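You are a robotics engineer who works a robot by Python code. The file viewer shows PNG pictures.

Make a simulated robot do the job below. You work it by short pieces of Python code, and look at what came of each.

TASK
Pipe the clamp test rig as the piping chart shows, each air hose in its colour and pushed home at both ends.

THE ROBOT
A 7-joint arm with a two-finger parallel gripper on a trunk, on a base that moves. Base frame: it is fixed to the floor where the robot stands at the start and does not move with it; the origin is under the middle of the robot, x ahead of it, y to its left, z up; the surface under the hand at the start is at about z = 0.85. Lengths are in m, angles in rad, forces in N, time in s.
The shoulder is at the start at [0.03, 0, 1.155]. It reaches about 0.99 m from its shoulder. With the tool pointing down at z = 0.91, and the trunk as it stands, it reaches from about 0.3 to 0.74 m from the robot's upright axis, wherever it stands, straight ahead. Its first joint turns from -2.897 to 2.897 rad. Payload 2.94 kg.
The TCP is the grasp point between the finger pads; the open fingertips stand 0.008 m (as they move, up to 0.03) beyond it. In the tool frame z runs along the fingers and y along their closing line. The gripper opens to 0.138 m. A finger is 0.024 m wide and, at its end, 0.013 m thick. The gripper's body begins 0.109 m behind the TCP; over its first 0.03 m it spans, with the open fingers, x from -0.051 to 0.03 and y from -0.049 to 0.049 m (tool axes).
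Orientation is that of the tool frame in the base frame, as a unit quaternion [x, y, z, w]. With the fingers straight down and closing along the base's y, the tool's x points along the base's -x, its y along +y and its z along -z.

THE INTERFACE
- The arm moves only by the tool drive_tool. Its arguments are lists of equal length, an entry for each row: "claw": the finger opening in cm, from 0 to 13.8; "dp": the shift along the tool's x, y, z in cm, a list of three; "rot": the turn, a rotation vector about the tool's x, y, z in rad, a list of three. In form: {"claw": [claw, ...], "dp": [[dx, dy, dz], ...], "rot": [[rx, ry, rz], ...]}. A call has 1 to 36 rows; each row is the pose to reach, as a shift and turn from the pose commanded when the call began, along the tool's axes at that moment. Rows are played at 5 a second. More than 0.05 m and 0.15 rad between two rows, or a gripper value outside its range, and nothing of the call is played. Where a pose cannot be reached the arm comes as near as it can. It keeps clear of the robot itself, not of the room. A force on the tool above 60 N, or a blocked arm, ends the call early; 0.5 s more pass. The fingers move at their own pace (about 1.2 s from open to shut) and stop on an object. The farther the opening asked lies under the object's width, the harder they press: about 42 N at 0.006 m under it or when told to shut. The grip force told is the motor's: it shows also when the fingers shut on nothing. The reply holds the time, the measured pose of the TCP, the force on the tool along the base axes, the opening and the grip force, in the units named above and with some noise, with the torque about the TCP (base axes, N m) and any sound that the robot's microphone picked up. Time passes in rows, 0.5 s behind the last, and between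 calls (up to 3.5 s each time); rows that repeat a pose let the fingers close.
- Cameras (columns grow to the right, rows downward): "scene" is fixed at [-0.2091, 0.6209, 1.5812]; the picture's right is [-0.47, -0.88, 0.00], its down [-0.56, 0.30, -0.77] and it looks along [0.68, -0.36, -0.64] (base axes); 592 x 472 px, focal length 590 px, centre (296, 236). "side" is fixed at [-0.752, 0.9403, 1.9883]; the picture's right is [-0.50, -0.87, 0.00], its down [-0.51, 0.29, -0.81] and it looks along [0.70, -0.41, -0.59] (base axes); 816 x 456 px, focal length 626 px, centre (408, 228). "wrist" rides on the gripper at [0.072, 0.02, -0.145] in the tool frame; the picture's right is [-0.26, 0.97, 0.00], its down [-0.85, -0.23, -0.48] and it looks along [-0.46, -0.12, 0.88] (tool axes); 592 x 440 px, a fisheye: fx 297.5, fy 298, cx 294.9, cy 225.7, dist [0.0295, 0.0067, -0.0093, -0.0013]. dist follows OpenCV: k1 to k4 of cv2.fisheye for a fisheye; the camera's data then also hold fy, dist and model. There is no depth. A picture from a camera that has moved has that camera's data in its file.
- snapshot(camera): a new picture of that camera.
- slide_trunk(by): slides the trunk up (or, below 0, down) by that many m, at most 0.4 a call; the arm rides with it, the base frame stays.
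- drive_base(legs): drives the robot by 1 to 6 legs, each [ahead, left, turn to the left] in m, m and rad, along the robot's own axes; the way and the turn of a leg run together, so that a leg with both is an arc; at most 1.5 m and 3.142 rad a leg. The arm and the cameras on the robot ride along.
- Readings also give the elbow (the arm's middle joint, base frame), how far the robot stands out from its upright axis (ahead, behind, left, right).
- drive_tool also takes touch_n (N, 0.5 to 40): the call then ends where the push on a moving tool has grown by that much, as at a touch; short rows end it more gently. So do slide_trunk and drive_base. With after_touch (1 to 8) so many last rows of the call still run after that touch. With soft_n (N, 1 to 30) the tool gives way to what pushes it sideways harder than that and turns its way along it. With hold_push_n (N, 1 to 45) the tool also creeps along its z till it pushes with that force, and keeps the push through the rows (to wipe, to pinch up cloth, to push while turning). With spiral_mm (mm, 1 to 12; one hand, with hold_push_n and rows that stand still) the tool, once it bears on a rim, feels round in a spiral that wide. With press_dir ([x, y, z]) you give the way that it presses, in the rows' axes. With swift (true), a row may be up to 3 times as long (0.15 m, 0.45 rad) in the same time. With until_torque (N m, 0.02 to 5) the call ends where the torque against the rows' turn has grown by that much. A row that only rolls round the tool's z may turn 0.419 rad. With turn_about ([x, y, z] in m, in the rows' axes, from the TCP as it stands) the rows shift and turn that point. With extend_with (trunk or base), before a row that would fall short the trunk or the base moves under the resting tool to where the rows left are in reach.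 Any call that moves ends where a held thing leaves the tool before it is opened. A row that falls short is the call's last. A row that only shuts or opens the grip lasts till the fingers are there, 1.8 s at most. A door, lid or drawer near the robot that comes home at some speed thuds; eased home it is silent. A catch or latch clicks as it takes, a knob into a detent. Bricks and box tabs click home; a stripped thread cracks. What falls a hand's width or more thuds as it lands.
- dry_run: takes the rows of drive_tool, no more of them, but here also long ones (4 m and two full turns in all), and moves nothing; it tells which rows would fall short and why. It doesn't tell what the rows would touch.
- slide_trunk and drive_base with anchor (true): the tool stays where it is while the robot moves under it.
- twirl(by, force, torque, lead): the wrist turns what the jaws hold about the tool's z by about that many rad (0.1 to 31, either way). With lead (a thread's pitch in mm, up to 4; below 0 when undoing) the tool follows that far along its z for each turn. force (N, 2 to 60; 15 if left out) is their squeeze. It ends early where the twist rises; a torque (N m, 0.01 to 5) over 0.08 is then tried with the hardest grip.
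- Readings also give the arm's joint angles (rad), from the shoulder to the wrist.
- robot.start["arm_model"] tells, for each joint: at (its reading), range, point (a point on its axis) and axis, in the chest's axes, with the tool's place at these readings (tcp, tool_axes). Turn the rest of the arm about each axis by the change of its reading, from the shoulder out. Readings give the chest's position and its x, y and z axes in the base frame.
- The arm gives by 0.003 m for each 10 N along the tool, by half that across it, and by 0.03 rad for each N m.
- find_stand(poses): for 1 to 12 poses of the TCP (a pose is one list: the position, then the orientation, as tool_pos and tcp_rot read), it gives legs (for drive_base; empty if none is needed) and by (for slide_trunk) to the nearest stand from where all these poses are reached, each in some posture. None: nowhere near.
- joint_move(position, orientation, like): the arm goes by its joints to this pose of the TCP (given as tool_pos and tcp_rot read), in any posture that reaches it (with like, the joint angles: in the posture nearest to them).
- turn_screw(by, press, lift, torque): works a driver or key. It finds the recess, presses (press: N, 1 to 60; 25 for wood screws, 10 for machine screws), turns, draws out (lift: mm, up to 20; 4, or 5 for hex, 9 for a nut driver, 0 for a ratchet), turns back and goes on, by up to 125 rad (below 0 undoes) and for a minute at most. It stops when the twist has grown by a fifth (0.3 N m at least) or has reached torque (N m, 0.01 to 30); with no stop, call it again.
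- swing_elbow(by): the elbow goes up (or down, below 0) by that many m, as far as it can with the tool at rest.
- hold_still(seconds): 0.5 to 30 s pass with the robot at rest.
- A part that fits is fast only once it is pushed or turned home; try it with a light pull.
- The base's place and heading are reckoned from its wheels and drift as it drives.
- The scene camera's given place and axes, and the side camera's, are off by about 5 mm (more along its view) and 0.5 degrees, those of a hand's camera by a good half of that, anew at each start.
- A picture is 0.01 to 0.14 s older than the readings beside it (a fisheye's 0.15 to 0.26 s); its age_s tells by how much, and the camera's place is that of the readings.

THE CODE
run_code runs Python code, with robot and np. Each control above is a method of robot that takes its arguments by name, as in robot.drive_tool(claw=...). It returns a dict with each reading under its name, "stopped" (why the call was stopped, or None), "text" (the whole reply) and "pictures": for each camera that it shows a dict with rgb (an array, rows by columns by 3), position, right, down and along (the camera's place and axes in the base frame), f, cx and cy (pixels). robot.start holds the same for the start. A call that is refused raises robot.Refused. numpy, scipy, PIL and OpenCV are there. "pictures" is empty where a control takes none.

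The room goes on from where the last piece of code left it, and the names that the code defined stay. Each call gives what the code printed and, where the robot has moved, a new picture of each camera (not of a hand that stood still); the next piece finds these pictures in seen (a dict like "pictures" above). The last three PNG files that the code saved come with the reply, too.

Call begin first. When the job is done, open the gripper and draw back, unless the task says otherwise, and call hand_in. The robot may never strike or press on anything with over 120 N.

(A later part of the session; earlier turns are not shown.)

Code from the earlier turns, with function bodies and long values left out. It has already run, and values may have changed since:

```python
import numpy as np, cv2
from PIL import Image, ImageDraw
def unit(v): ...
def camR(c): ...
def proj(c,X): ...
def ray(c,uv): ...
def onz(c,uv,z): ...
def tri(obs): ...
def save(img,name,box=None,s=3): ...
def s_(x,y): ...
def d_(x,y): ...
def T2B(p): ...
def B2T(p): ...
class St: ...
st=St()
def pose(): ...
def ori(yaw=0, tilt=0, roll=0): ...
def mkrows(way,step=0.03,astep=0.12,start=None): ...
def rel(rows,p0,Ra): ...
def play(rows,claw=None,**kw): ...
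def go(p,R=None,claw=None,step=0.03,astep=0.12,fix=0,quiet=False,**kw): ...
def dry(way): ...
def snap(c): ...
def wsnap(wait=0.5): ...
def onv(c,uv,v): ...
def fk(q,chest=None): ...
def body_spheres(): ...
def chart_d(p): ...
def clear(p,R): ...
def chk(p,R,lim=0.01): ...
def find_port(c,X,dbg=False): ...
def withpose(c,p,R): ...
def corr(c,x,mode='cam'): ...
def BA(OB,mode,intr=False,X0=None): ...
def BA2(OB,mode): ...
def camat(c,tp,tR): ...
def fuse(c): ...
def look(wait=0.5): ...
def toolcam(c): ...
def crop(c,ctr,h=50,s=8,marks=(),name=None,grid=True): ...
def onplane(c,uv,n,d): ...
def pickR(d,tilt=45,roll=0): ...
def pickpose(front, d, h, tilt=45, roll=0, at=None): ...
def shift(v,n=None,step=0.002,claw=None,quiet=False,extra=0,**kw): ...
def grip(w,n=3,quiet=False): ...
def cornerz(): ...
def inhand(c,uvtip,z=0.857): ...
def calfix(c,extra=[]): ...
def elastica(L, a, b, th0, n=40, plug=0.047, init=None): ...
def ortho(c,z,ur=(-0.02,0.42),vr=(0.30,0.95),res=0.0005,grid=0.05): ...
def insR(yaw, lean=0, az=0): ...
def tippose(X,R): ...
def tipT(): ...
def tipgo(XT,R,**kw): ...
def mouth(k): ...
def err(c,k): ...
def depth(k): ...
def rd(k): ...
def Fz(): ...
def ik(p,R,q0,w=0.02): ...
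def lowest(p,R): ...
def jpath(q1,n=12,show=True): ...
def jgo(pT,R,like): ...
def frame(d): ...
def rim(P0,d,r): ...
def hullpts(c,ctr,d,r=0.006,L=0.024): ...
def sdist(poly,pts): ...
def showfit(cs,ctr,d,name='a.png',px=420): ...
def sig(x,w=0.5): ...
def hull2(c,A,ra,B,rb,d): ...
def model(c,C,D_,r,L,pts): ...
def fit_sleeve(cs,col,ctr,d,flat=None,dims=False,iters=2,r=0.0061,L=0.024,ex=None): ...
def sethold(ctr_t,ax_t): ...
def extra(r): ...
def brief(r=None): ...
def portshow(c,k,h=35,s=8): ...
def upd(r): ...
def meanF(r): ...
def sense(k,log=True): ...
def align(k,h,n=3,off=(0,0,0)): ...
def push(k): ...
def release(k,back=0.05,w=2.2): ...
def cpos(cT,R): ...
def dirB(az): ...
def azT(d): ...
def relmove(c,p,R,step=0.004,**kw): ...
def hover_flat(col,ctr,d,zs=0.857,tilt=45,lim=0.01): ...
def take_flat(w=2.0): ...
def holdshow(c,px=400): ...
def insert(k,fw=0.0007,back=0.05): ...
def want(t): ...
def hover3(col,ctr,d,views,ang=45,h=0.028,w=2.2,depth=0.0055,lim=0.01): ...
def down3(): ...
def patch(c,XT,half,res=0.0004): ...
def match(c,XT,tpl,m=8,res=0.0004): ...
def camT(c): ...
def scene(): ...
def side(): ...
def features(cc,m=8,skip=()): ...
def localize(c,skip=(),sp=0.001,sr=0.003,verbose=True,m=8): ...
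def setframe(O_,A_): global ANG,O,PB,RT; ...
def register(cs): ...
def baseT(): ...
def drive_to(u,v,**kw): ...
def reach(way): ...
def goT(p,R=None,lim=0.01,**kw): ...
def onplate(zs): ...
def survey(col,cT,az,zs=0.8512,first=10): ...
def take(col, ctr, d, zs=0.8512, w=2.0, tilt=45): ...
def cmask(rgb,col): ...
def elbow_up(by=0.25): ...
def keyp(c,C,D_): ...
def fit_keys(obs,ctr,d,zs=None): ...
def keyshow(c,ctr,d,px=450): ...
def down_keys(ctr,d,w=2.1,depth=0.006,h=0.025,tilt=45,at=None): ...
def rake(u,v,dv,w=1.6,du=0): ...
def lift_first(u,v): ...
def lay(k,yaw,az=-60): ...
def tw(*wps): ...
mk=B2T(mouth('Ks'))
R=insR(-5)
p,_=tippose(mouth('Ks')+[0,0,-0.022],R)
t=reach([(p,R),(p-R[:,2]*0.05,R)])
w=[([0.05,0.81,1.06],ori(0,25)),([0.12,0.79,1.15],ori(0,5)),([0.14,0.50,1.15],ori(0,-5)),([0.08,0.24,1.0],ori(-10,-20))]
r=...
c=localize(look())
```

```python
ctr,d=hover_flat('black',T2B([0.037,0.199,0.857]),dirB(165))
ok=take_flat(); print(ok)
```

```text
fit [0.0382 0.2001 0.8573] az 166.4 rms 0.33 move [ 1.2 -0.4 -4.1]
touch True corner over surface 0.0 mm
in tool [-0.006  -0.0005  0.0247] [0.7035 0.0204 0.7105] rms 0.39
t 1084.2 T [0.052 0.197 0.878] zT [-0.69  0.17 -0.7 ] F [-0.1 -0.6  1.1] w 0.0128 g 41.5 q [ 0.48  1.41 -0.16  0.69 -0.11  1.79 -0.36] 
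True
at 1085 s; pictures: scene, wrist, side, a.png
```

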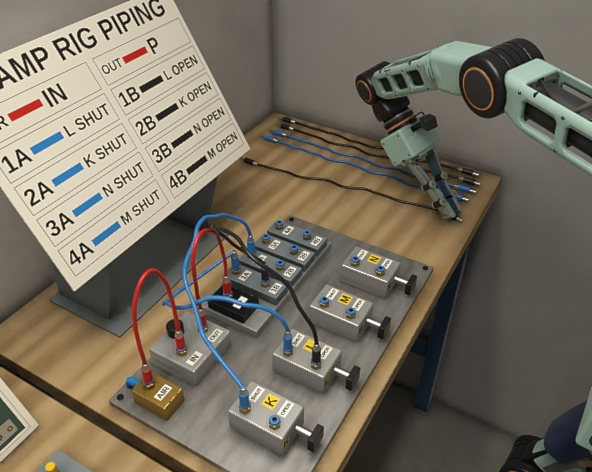

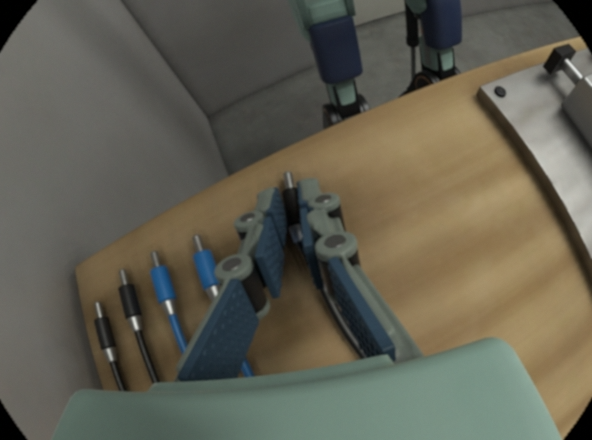

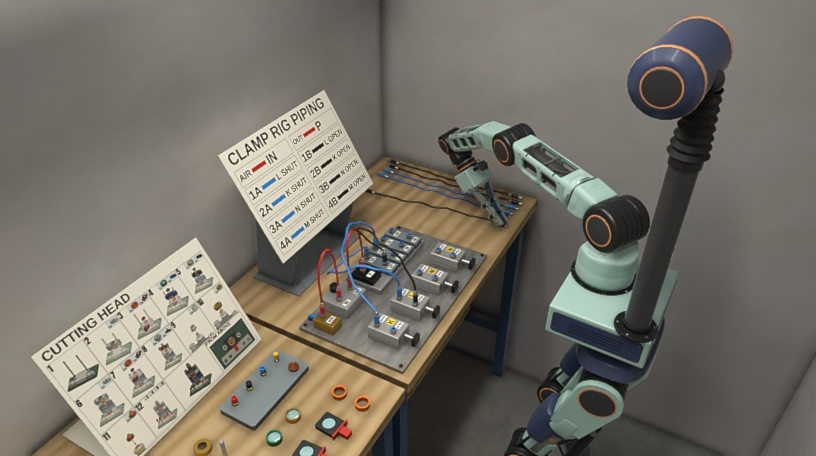

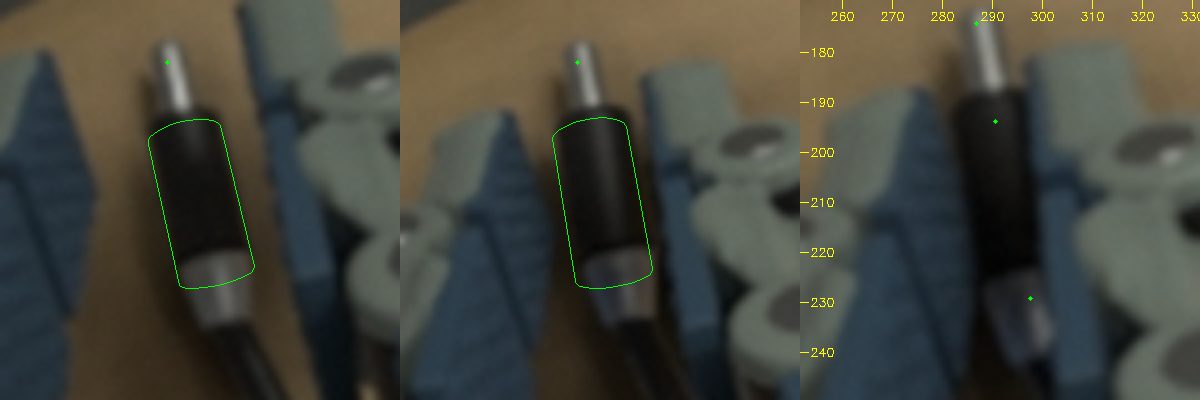

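```python
sethold([-0.0044,0,0.0263],[0.707,0,0.707])
Image.fromarray(holdshow(st.cg)).save('a.png')
lift_first(0.065,0.325)
c=look(); s=scene()
```

```text
t 1096.2 T [0.058 0.314 1.261] zT [ 0.4   0.02 -0.92] F [ 0.1 -0.8 -0.2] w 0.0128 g 41.6 q [ 0.47 -0.08 -0.14  1.87  0.29  1.06 -0.14] 
elbow [-0.33  0.52  1.55]
at 1102 s; pictures: scene, wrist, side, a.png
```

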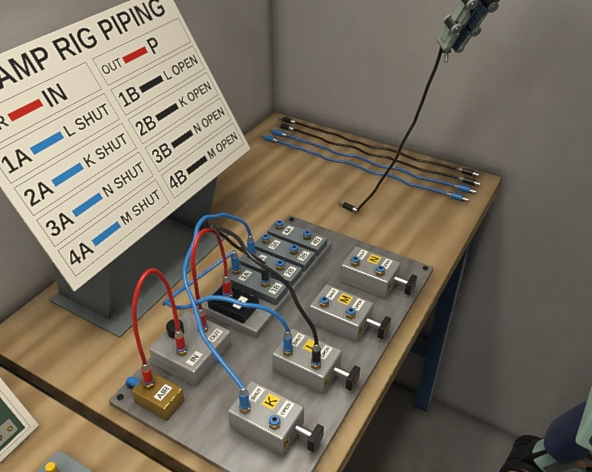

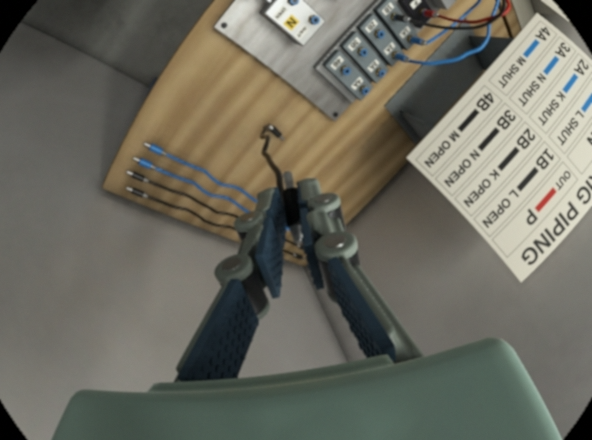

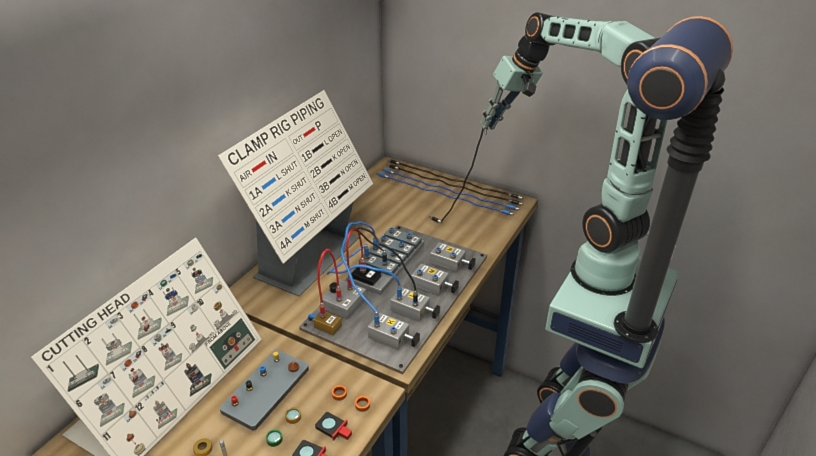

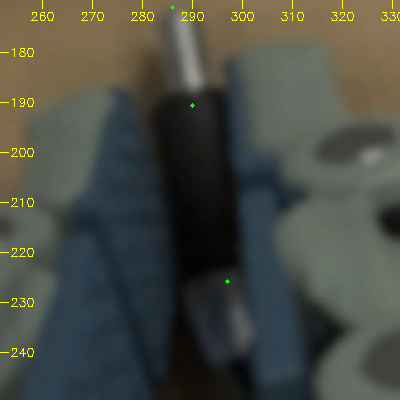

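```python
sd=side()
Image.fromarray(np.hstack([crop(s,(450,40),35,6),crop(c,(293,215),35,6),crop(sd,(492,115),21,10)])).save('a.png')
print(st.r['text'])
```

```text
t: 1101.7
tool_pos: [0.4236, 0.0099, 1.2602]
tcp_rot: [0.031, 0.979, 0.122, 0.162]
contact_force: [0.3, 0.7, -0.5]
mean force: [-0.17, 0.11, -0.13]
torque: [0.02, 0.02, 0.02]
width: 0.0128
grasp_force: 42.2
joint angles: [0.468, -0.08, -0.14, 1.868, 0.29, 1.056, -0.143]
elbow: [-0.014, -0.014, 1.5501]
trunk travel left (down, up): [-0.41, 0.044]
robot x, y, heading: [-0.0449, -0.0287, 0.509]
stands out: [0.456, 0.283, 0.283, 0.283]
chest position: [-0.0415, -0.0271, 1.1894]
chest axes: [[0.8746, 0.4848, 0.0], [-0.4848, 0.8746, 0.0], [0.0, 0.0, 1.0]]
at 1102 s; pictures: a.png
```

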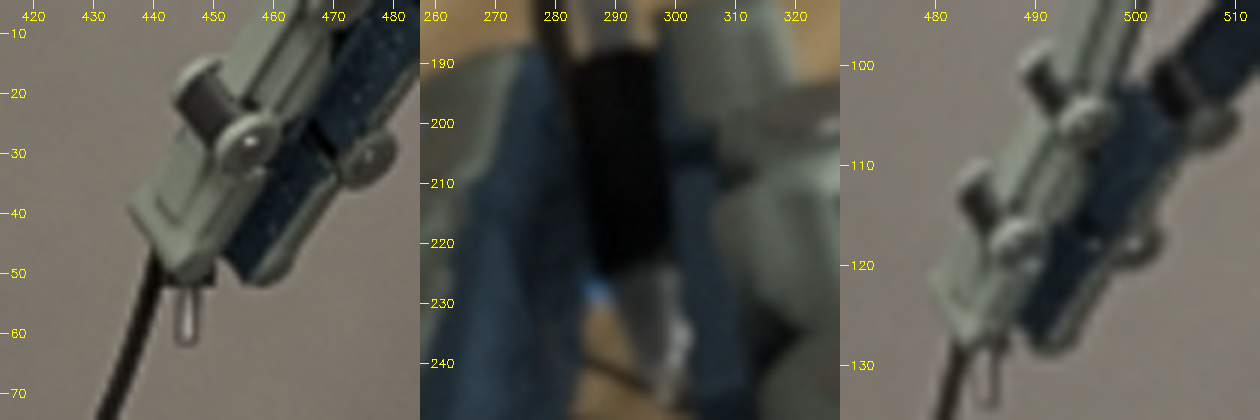

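```python
w=[([0.08,0.30,1.26],insR(-30,50,-45)),([0.08,0.27,1.33],insR(-35,70,-45))]
print(tw(*w))
for a,b in w: r=tipgo(a,b,step=0.006,astep=0.04)
print(B2T(r['elbow']))
upd(robot.hold_still(seconds=4))
c=look(); s=scene(); sd=side()
Image.fromarray(np.hstack([crop(c,(293,215),45,5),crop(sd,(485,90),45,5)])).save('a.png')
```

```text
would fall short: row 2 (row 2: joint 6 at its end (1 is at the shoulder); short by 0.043 m and 0.209 rad; no clear posture reaches the last pose from here; it does with the base 0.0 m ahead and -0.3 to the left; it does with the tool turned by [0.279, -0.401, -0.209] rad about the base axes; with extend_with the robot looks for a place from which the rows are in reach)
t 1104.4 T [0.091 0.283 1.302] zT [ 0.06  0.2  -0.98] F [ 0.3 -0.3 -1.2] w 0.0128 g 42.1 q [ 0.49  0.34 -0.15  1.18  0.25  1.7  -0.04] 
Traceback (most recent call last):
  File "code133", line 3, in <module>
    for a,b in w: r=tipgo(a,b,step=0.006,astep=0.04)
                    ~~~~~^^^^^^^^^^^^^^^^^^^^^^^^^^^
Exception: would fall short: row 1 (row 1: joint 6 at its end (1 is at the shoulder); short by 0.043 m and 0.209 rad; no clear posture reaches the last pose from here; it does with the base 0.0 m ahead and -0.3 to the left; it does with the tool turned by [0.279, -0.384, -0.209] rad about the base axes; with extend_with the robot looks for a place from which the rows are in reach)
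at 1104 s; pictures: scene, wrist, side
```

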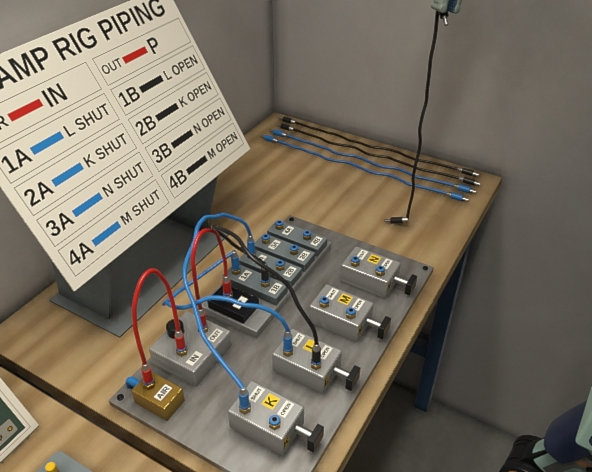

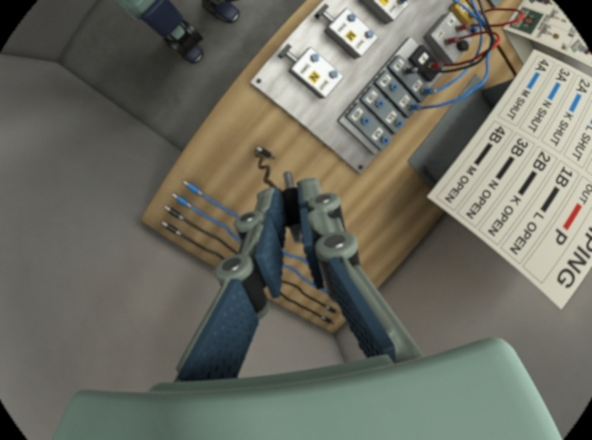

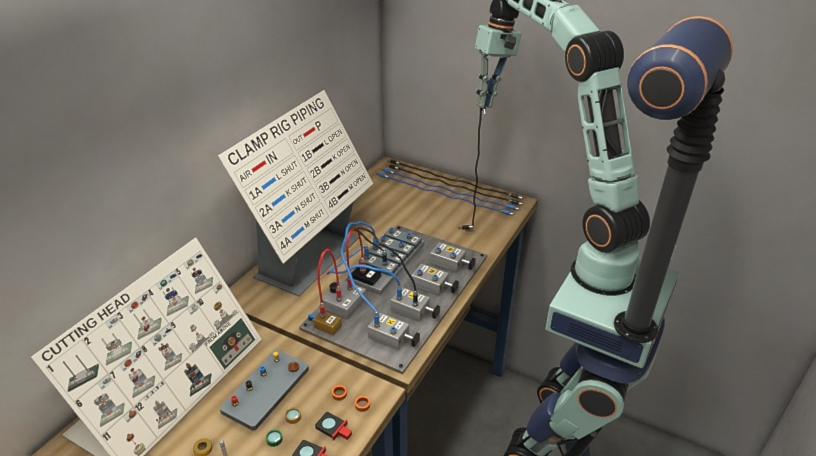

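```python
w=[([0.08,0.29,1.33],insR(-30,42,-45)),([0.10,0.215,1.33],insR(-30,42,-45))]
t=tw(*w); print(t)
if 'every' in t:
    for a,b in w: r=tipgo(a,b,step=0.005,astep=0.04)
    print(B2T(r['elbow']))
    upd(robot.hold_still(seconds=5))
c=look(); s=scene(); sd=side()
```

```text
every row is in reach
t 1107.9 T [0.084 0.277 1.376] zT [ 0.15  0.1  -0.98] F [-0.   0.5  0.4] w 0.0128 g 42.0 q [ 0.49  0.28 -0.15  1.06  0.22  1.75 -0.04] 
t 1111.5 T [0.105 0.202 1.373] zT [ 0.15  0.11 -0.98] F [ 0.6  0.8 -0.3] w 0.0128 g 41.7 q [ 0.62  0.54 -0.17  0.66  0.29  1.9  -0.11] 
[-0.1631  0.3903  1.4831]
at 1117 s; pictures: scene, wrist, side
```

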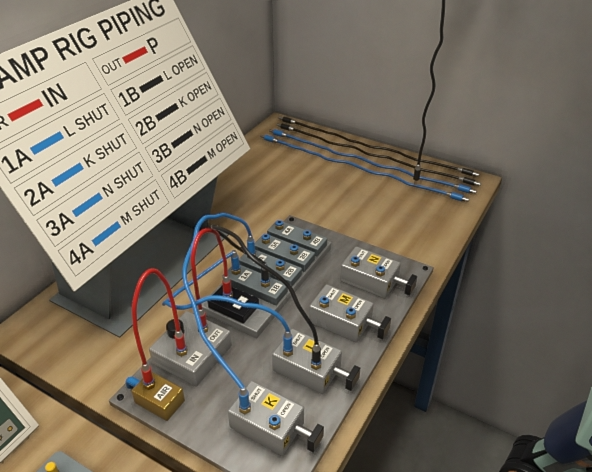

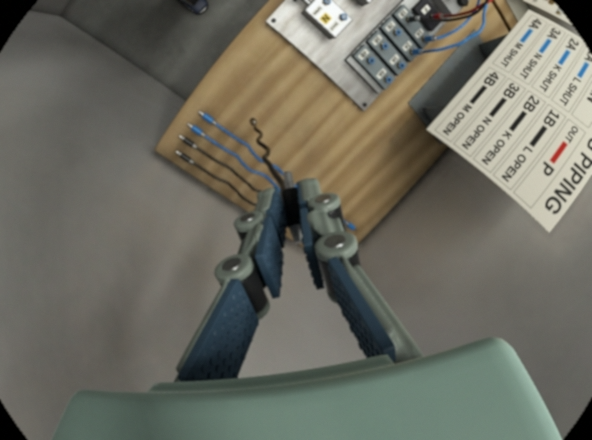

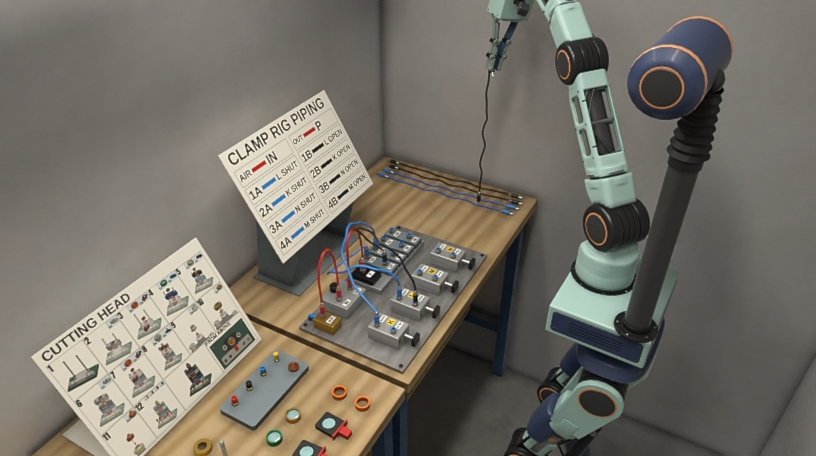

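```python
Image.fromarray(np.hstack([crop(s,(417,175),20,10),crop(c,(254,123),20,10),crop(sd,(479,197),20,10)])).save('a.png')
X,e=tri([(s,(417,174)),(c,(253,121))]); print(B2T(X),e)
p,R=pose(); F=B2T(p+R@(st.ctr-st.ax*0.022)); print('ferrule',F)
```

```text
[0.1218 0.1912 0.9229] [0.0, 0.0]
ferrule [0.1227 0.192  1.3642]
at 1117 s; pictures: a.png
```

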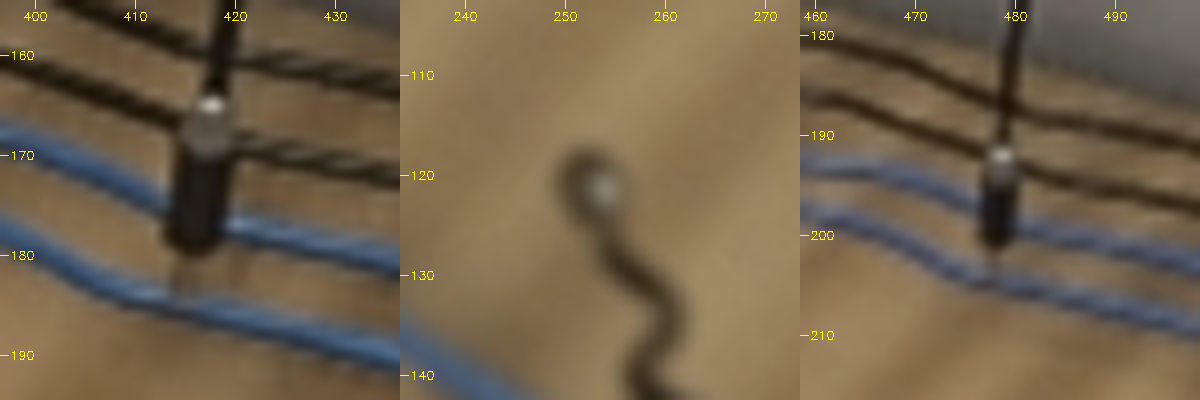

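```python
def fgo(F,R,**kw):
    p=T2B(F)-R@(st.ctr-st.ax*0.022); return goT(B2T(p),R,**kw)
A=np.array([0.122,0.187,0.851]); m=B2T(mouth('2B')); h=unit([m[0]-A[0],m[1]-A[1],0])
def arc(th,r): th=np.radians(th); return A+h*r*np.sin(th)+np.array([0,0,r*np.cos(th)])
fgo(arc(0,0.467),insR(-30,42,-45),step=0.004,quiet=True)
fgo(arc(12,0.464),insR(-30,42,-60),step=0.007,astep=0.05,quiet=True)
fgo(arc(28,0.456),insR(-30,55,-75),step=0.008,astep=0.05,quiet=True)
r=fgo(arc(45,0.43),insR(-25,60,-85),step=0.008,astep=0.05)
print(B2T(r['elbow']))
upd(robot.hold_still(seconds=3))
```

```text
t 1130.5 T [0.191 0.485 1.159] zT [ 0.57  0.49 -0.66] F [-0.2 -0.6 -0.2] w 0.0128 g 41.8 q [ 0.44  0.22  0.05  2.04  1.13  0.85 -0.42] 
[-0.2303  0.4745  1.5344]
at 1134 s; pictures: scene, wrist, side
```

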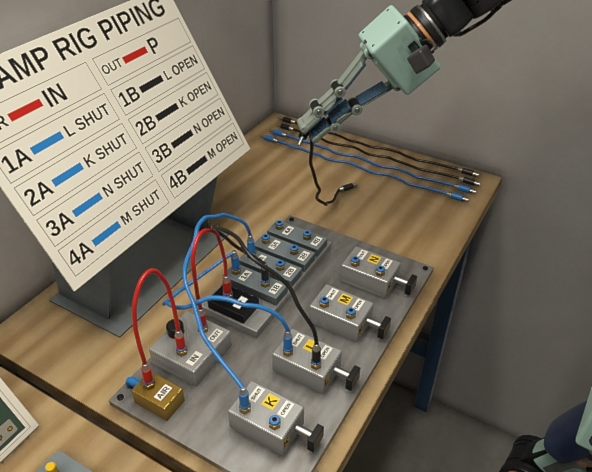

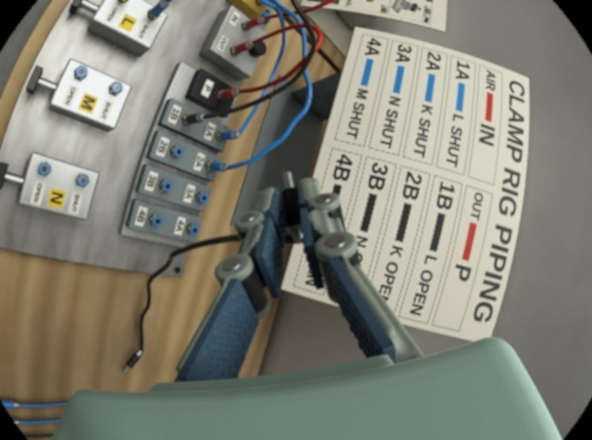

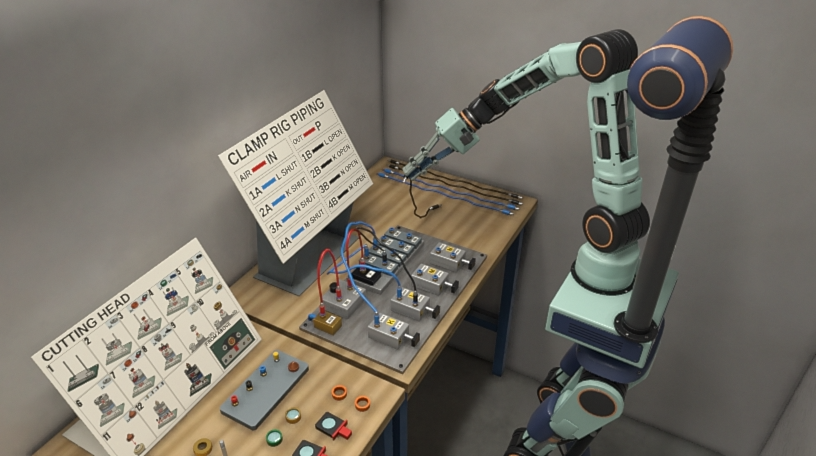

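```python
print(B2T(onz(scene(),(346,187),0.857)))
fgo([0.205,0.51,1.07],insR(-5,40,-95),step=0.008,astep=0.05,quiet=True)
upd(robot.hold_still(seconds=1))
fgo([0.215,0.525,1.02],insR(15,15,-100),step=0.006,astep=0.05)
```

```text
[0.2619 0.217  0.8573]
t 1140.7 T [0.193 0.52  1.009] zT [ 0.71  0.35 -0.61] F [-0.   0.7  0.3] w 0.0128 g 42.1 q [ 0.3   0.48  0.05  2.33  2.13  0.68 -2.5 ]
at 1141 s; pictures: scene, wrist, side
```

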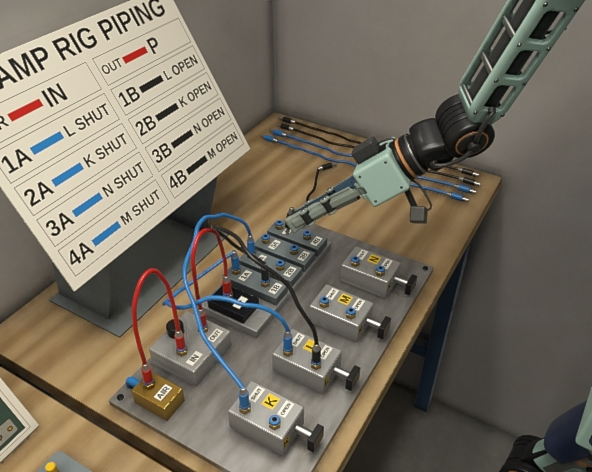

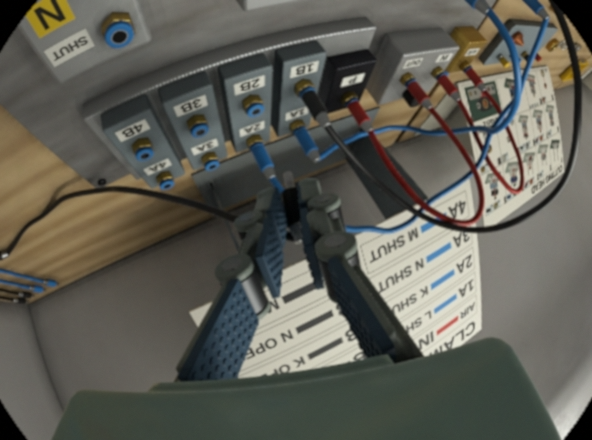

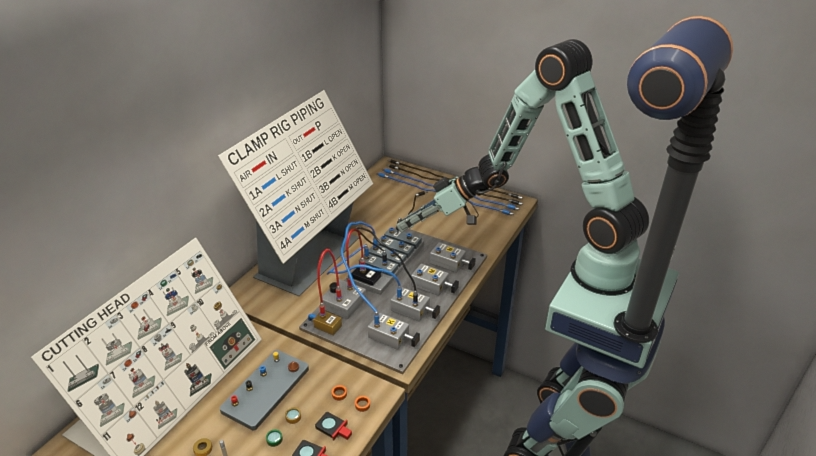

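```python
m=B2T(mouth('2B'))
def chkport(k,yaw,pre=()):
    R=insR(yaw); p,_=tippose(mouth(k)+[0,0,-0.022],R)
    return reach([tippose(T2B(a),b) for a,b in pre]+[tippose(mouth(k)+[0,0,0.02],R),(p,R),(p-R[:,2]*0.05,R)])
for y in (0,10,20): print(y,chkport('2B',y))
r=tipgo(m+[0,0,0.02],insR(10),step=0.005,astep=0.04)
```

```text
0 every row is in reach
10 every row is in reach
20 every row is in reach
t 1142.8 T [0.209 0.536 0.974] zT [ 0.7   0.12 -0.71] F [0.3 0.4 0.2] w 0.0128 g 41.9 q [-0.17  0.52 -0.22  2.31  2.63  0.52 -2.79]
at 1143 s; pictures: scene, wrist, side
```

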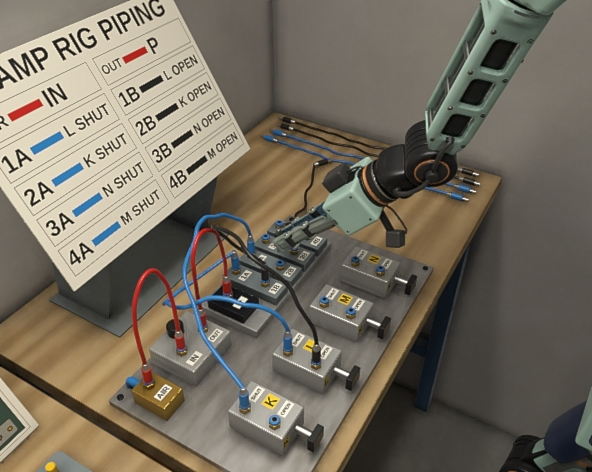

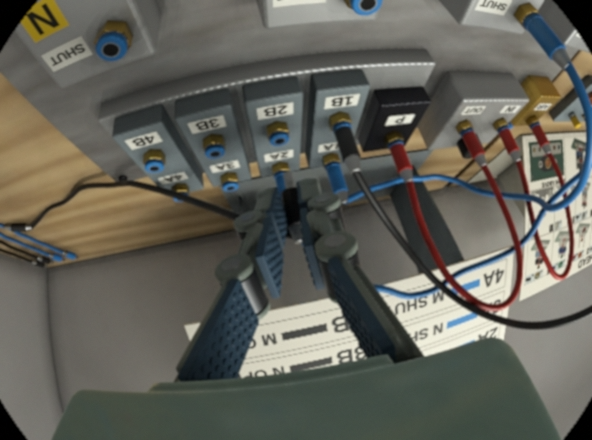

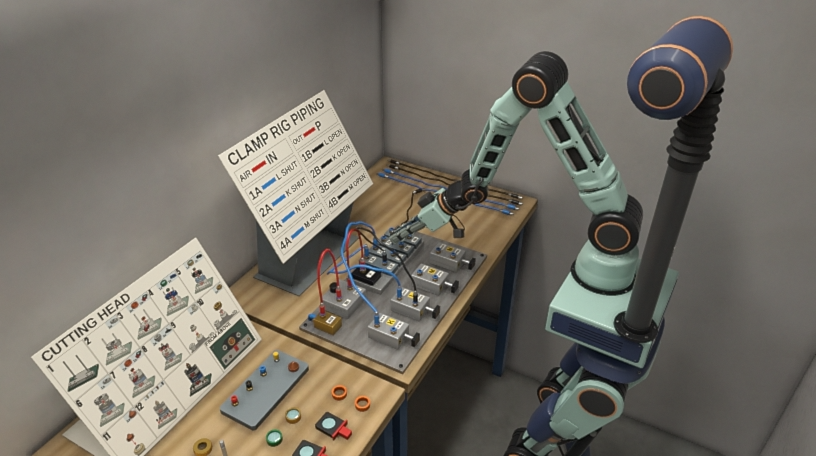

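```python
ok=insert('2B',fw=0.0); print(ok)
```

```text
align [ 1.3 -1.  16.4] axis [ 0.003  0.002 -1.   ] ['Ns', '4B', '3B', '2B', 'lAIR', 'lIN', 'lOUT', 'lP', 'l1B', 'l2B', 'l3B', 'l4B']
align [ 0.3  0.2 -0.3] axis [-0.     0.002 -1.   ] ['Ns', '4B', '3A', 'lAIR', 'lIN', 'lOUT', 'lP', 'l1B', 'l2B', 'l3B', 'l4B']
  d(-0.8 0.7 -2.9) F(-0.1 -0.3 0.1);  d(-0.6 1.1 -3.0) F(-0.5 0.2 2.2);  d(-1.8 0.7 -5.0) F(-0.7 -0.2 1.9);  d(-1.1 0.4 -4.7) F(-2.1 -1.3 3.4);  d(-1.9 0.8 -5.5) F(-0.5 -0.7 4.0);  d(-1.5 -0.1 -7.5) F(-0.3 -0.2 3.9);  d(-1.5 1.4 -9.5) F(-0.7 -0.1 5.8);  d(-2.1 0.3 -10.2) F(-0.4 0.3 7.5);  d(-0.7 0.7 -10.6) F(-1.4 -0.4 10.4);  d(-0.7 0.8 -10.9) F(-2.3 -0.2 13.4);  d(-1.4 0.4 -10.9) F(-1.2 0.4 15.6);   SOUND 1160.5 heard: snap
  d(-1.9 0.9 -16.0) F(0.7 -0.4 12.1);  d(-1.0 1.1 -15.6) F(-1.5 0.5 15.8);  d(-1.3 0.6 -15.9) F(-1.6 0.7 19.4);  d(-1.6 1.0 -16.6) F(-1.2 -0.5 22.7);
snapped True depth -16.6
  d(-2.2 1.6 -16.1) F(3.4 -0.1 2.5);  d(-2.0 1.6 -16.5) F(1.7 0.5 2.0);  d(-1.8 1.4 -16.1) F(3.3 1.1 -1.6);  d(-2.4 1.5 -16.5) F(3.1 0.8 -3.6);
pull -3.62 depth -16.5 OK
t 1173.2 T [0.172 0.532 0.973] zT [ 0.7   0.13 -0.71] F [-0.4  0.3  0.5] w 0.0215 g 0.3 q [-0.51  0.55 -0.6   2.43  2.51  0.69 -2.58] 
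True
at 1174 s; pictures: scene, wrist, side, a.png
```

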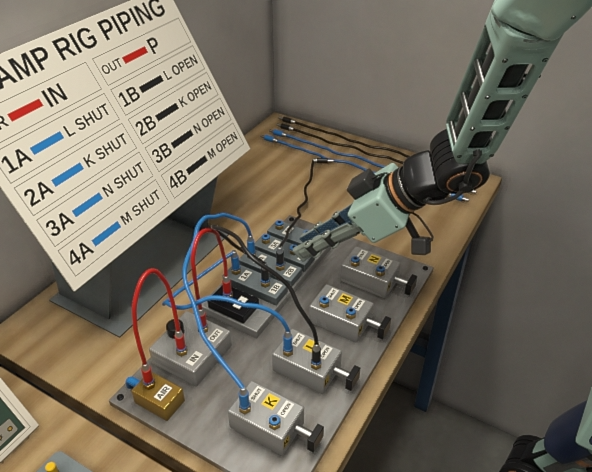

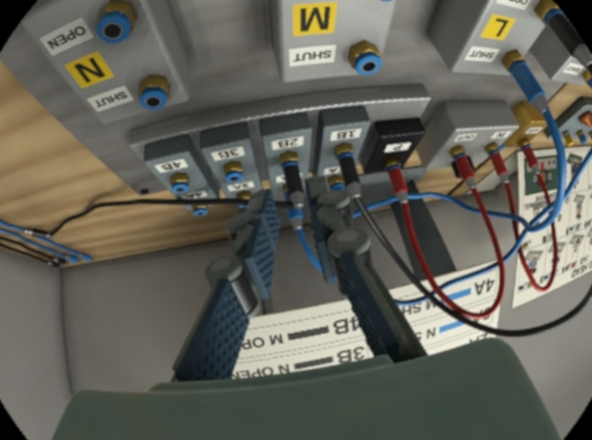

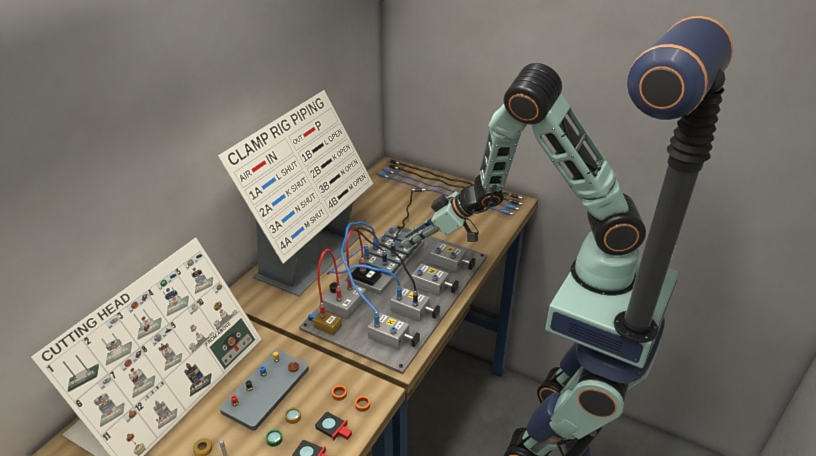

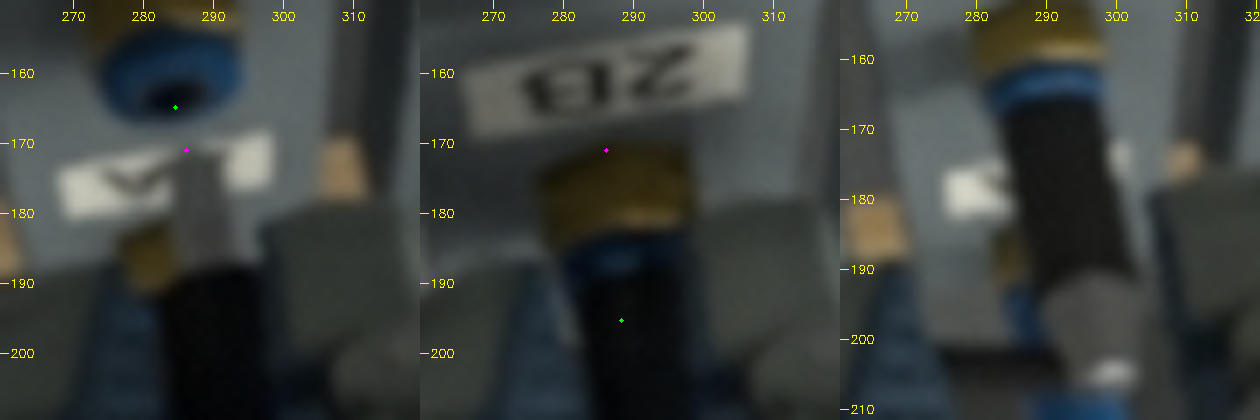

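```python
print(B2T(onz(scene(),(321,161),0.857)))
w=[([0.13,0.50,1.05],ori(15,25)),([0.16,0.36,1.06],ori(20,5)),([0.27,0.22,0.98],ori(20,0))]
print(reach([(T2B(a),b) for a,b in w]))
for a,b in w:
    r=goT(a,b,step=0.015,astep=0.07,claw=3.5)
c=localize(look())
Image.fromarray(ortho(c,0.857,(0.1,0.5),(0.0,0.42),0.0006)).save('a.png')
```

```text
[0.3557 0.1541 0.8573]
every row is in reach
t 1175.5 T [0.129 0.5   1.051] zT [ 0.41  0.11 -0.91] F [ 0.2 -0.3  0.2] w 0.0347 g 0.1 q [-0.49  0.21 -0.65  2.25  0.79  0.44 -1.12] 
t 1177.9 T [0.161 0.36  1.061] zT [ 0.08  0.04 -1.  ] F [-0.1 -0.8 -0.5] w 0.0347 g 0.1 q [-0.23  0.56 -0.73  1.71  0.52  1.   -1.09] 
t 1181.0 T [0.269 0.219 0.979] zT [-0. -0. -1.] F [-0.4  0.1 -0.1] w 0.0347 g 0.0 q [ 0.18  1.13 -0.64  0.85  0.59  1.3  -1.06] 
loc [ 1.  -0.2  0.1] [ 0.5  3.2 -3.2] 7 median err 0.25
at 1181 s; pictures: scene, wrist, side, a.png
```

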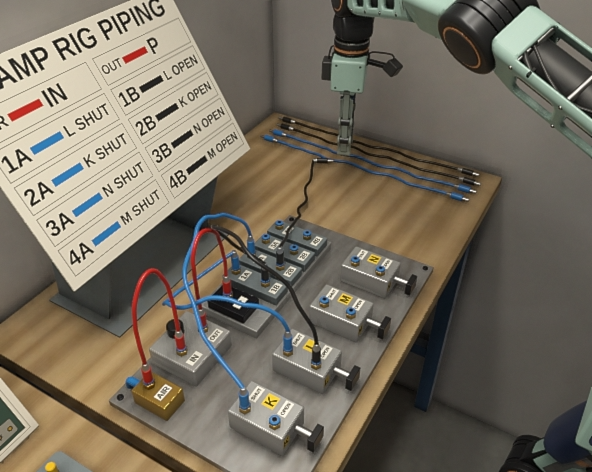

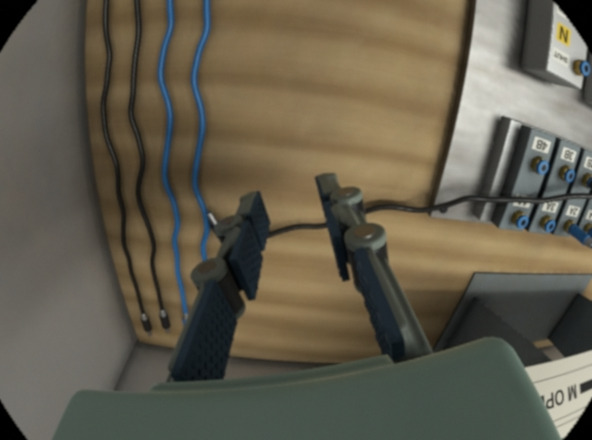

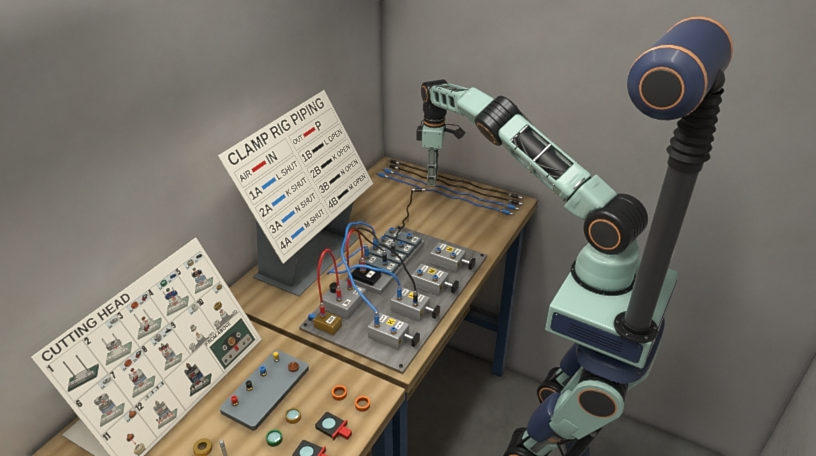

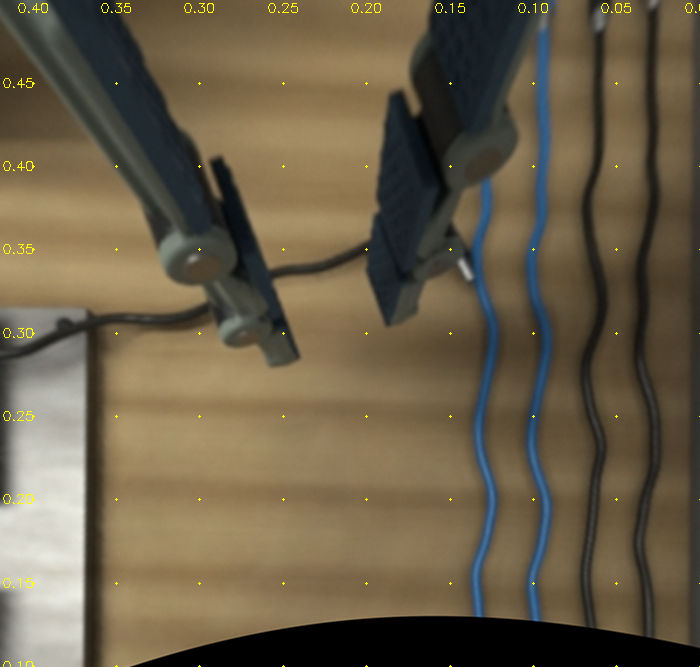

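```python
d=dirB(-65); R=pickR(d,0); 
for X in ([0.328,0.268,0.92],[0.328,0.268,0.878]):
    print(clear(T2B(X),R),reach([(T2B(X),R)]))
r=goT([0.328,0.268,0.925],R,claw=2.4,step=0.012,astep=0.08)
c=localize(look())
Image.fromarray(ortho(c,0.8545,(0.22,0.44),(0.12,0.38),0.0004,0.02)).save('a.png')
```

```text
(np.float64(0.0760092644718084), np.float64(0.17229347409854728)) every row is in reach
(np.float64(0.07109104746643435), np.float64(0.17229347409854728)) every row is in reach
t 1186.0 T [0.328 0.268 0.926] zT [-0. -0. -1.] F [ 0.  -0.1 -0.1] w 0.0236 g 0.1 q [ 0.24  1.34 -0.37  0.48  0.36  1.36 -2.47] 
loc [0. 0. 0.] [0. 0. 0.] 0 median err -1.00
at 1186 s; pictures: scene, wrist, side, a.png
```

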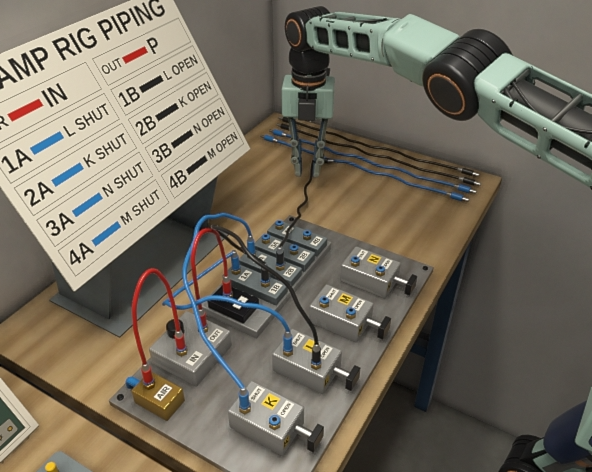

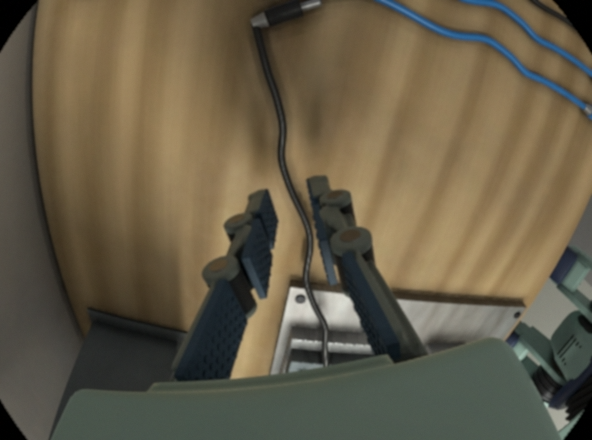

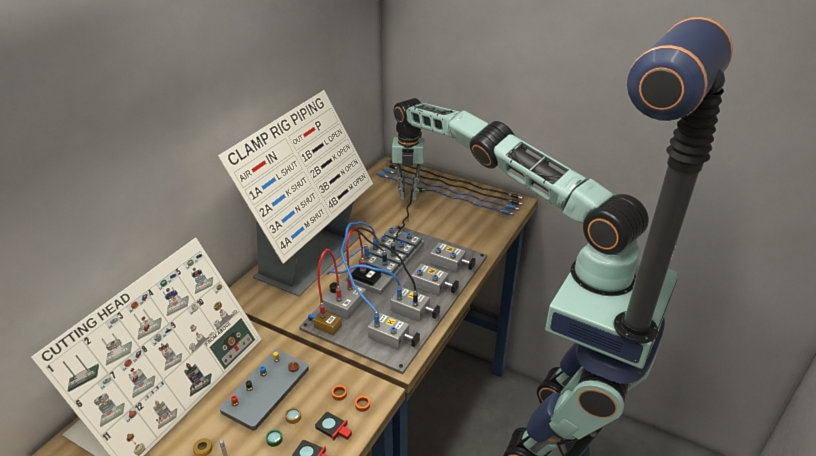

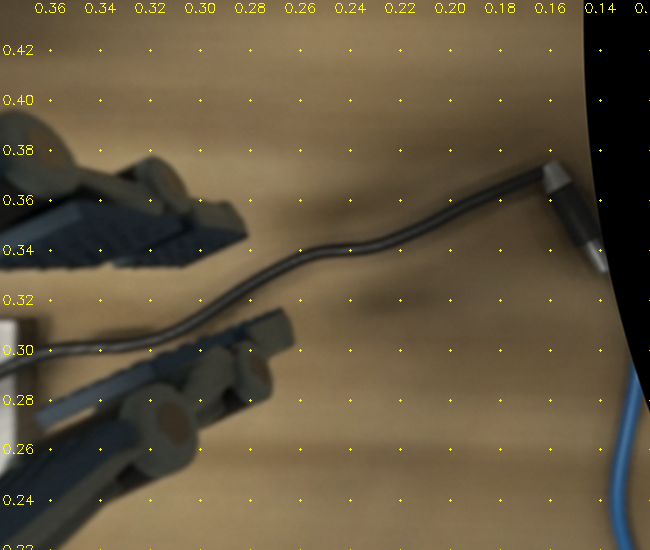

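```python
goT([0.333,0.268,0.895],R,step=0.005,quiet=True)
r=shift([0,0,-0.022],step=0.0015,touch_n=3); print(cornerz())
shift([0,0,0.001],n=1,quiet=True)
grip(0.8,3); grip(0.35,4)
shift([0,0,0.025],step=0.004)
c=look()
```

```text
t 1191.2 T [0.333 0.269 0.881] zT [-0. -0. -1.] F [0.1 0.4 0.6] w 0.0236 g 0.0 q [ 0.26  1.46 -0.36  0.34  0.36  1.36 -2.44] ['stopped in row 13: the force on the tool changed by as much as was asked; the commanded pose now lies on the r']
0.8528864458569175
t 1192.6 T [0.333 0.268 0.881] zT [-0. -0. -1.] F [-0.8 -0.5 -1.1] w 0.0073 g 0.2 q [ 0.26  1.46 -0.36  0.35  0.36  1.35 -2.44] 
t 1194.6 T [0.333 0.268 0.881] zT [-0. -0. -1.] F [ 1.  -0.7  6.7] w 0.005 g 26.8 q [ 0.27  1.46 -0.35  0.34  0.36  1.36 -2.44] 
t 1196.4 T [0.333 0.269 0.904] zT [-0.  0. -1.] F [-0.5 -0.3  0.7] w 0.005 g 25.6 q [ 0.26  1.42 -0.35  0.36  0.35  1.38 -2.44]
at 1197 s; pictures: scene, wrist, side
```

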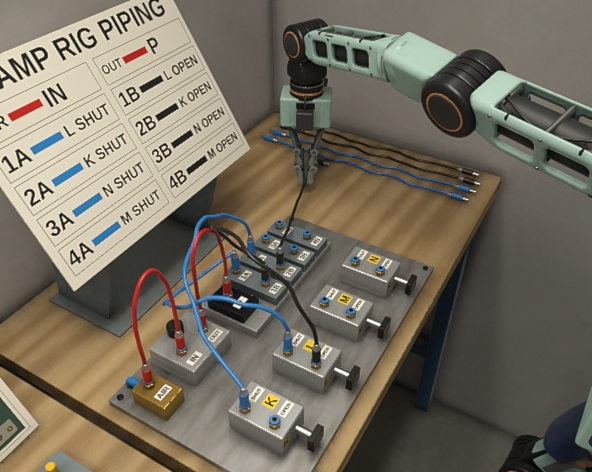

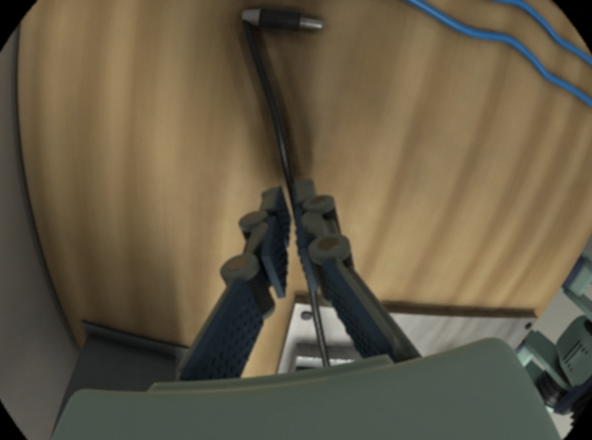

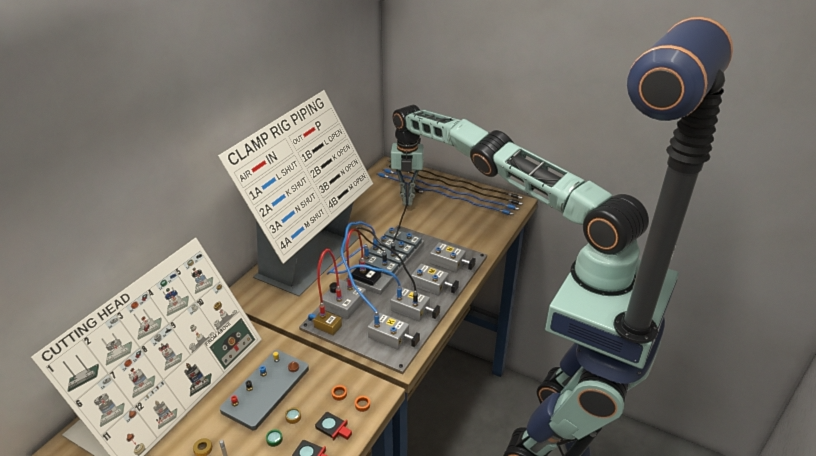

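```python
P=B2T(mouth('2B'))
def swing(az,r,z,tilt=0,**kw):
    a=np.radians(az); return goT([P[0]+r*np.cos(a),P[1]+r*np.sin(a),z],pickR(dirB(az+3),tilt),step=0.008,astep=0.05,**kw)
swing(-72,0.287,0.975,quiet=True)
swing(-90,0.287,0.975,quiet=True)
swing(-112,0.287,0.975)
upd(robot.hold_still(seconds=2))
c=look()
```

```text
Traceback (most recent call last):
  File "code143", line 4, in <module>
    swing(-72,0.287,0.975,quiet=True)
    ~~~~~^^^^^^^^^^^^^^^^^^^^^^^^^^^^
  File "code143", line 3, in swing
    a=np.radians(az); return goT([P[0]+r*np.cos(a),P[1]+r*np.sin(a),z],pickR(dirB(az+3),tilt),step=0.008,astep=0.05,**kw)
                             ~~~^^^^^^^^^^^^^^^^^^^^^^^^^^^^^^^^^^^^^^^^^^^^^^^^^^^^^^^^^^^^^^^^^^^^^^^^^^^^^^^^^^^^^^^^^
Exception: stopped: t: 1198.0
tool_pos: [0.6822, 0.1145, 0.9042]
tcp_rot: [0.958, -0.288, -0.001, 0.001]
contact_force: [0.1, 0.1, 0.1]
torque: [0.04, -0.02, 0.0]
width: 0.004
grasp_force: 0.0
joint angles: [0.264, 1.414, -0.349, 0.374, 0.351, 1.381, -2.442]
elbow: [0.3338, 0.0627, 1.2148]
joints allow a turn about the tool's z of: [5.411, -0.524]
trunk travel left (down, up): [-0.408, 0.045]
robot x, y, heading: [-0.0449, -0.0287, 0.509]
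stands out: [0.759, 0.283, 0.283, 0.321]
chest position: [-0.0422, -0.0274, 1.1881]
chest axes: [[0.8746, 0.4848, 0.0], [-0.4848, 0.8746, 0.0], [0.0, 0.0, 1.0]]
stopped in row 1: the held thing left the tool; the commanded pose is now the measured one
at 1198 s; pictures: scene, wrist, side
```

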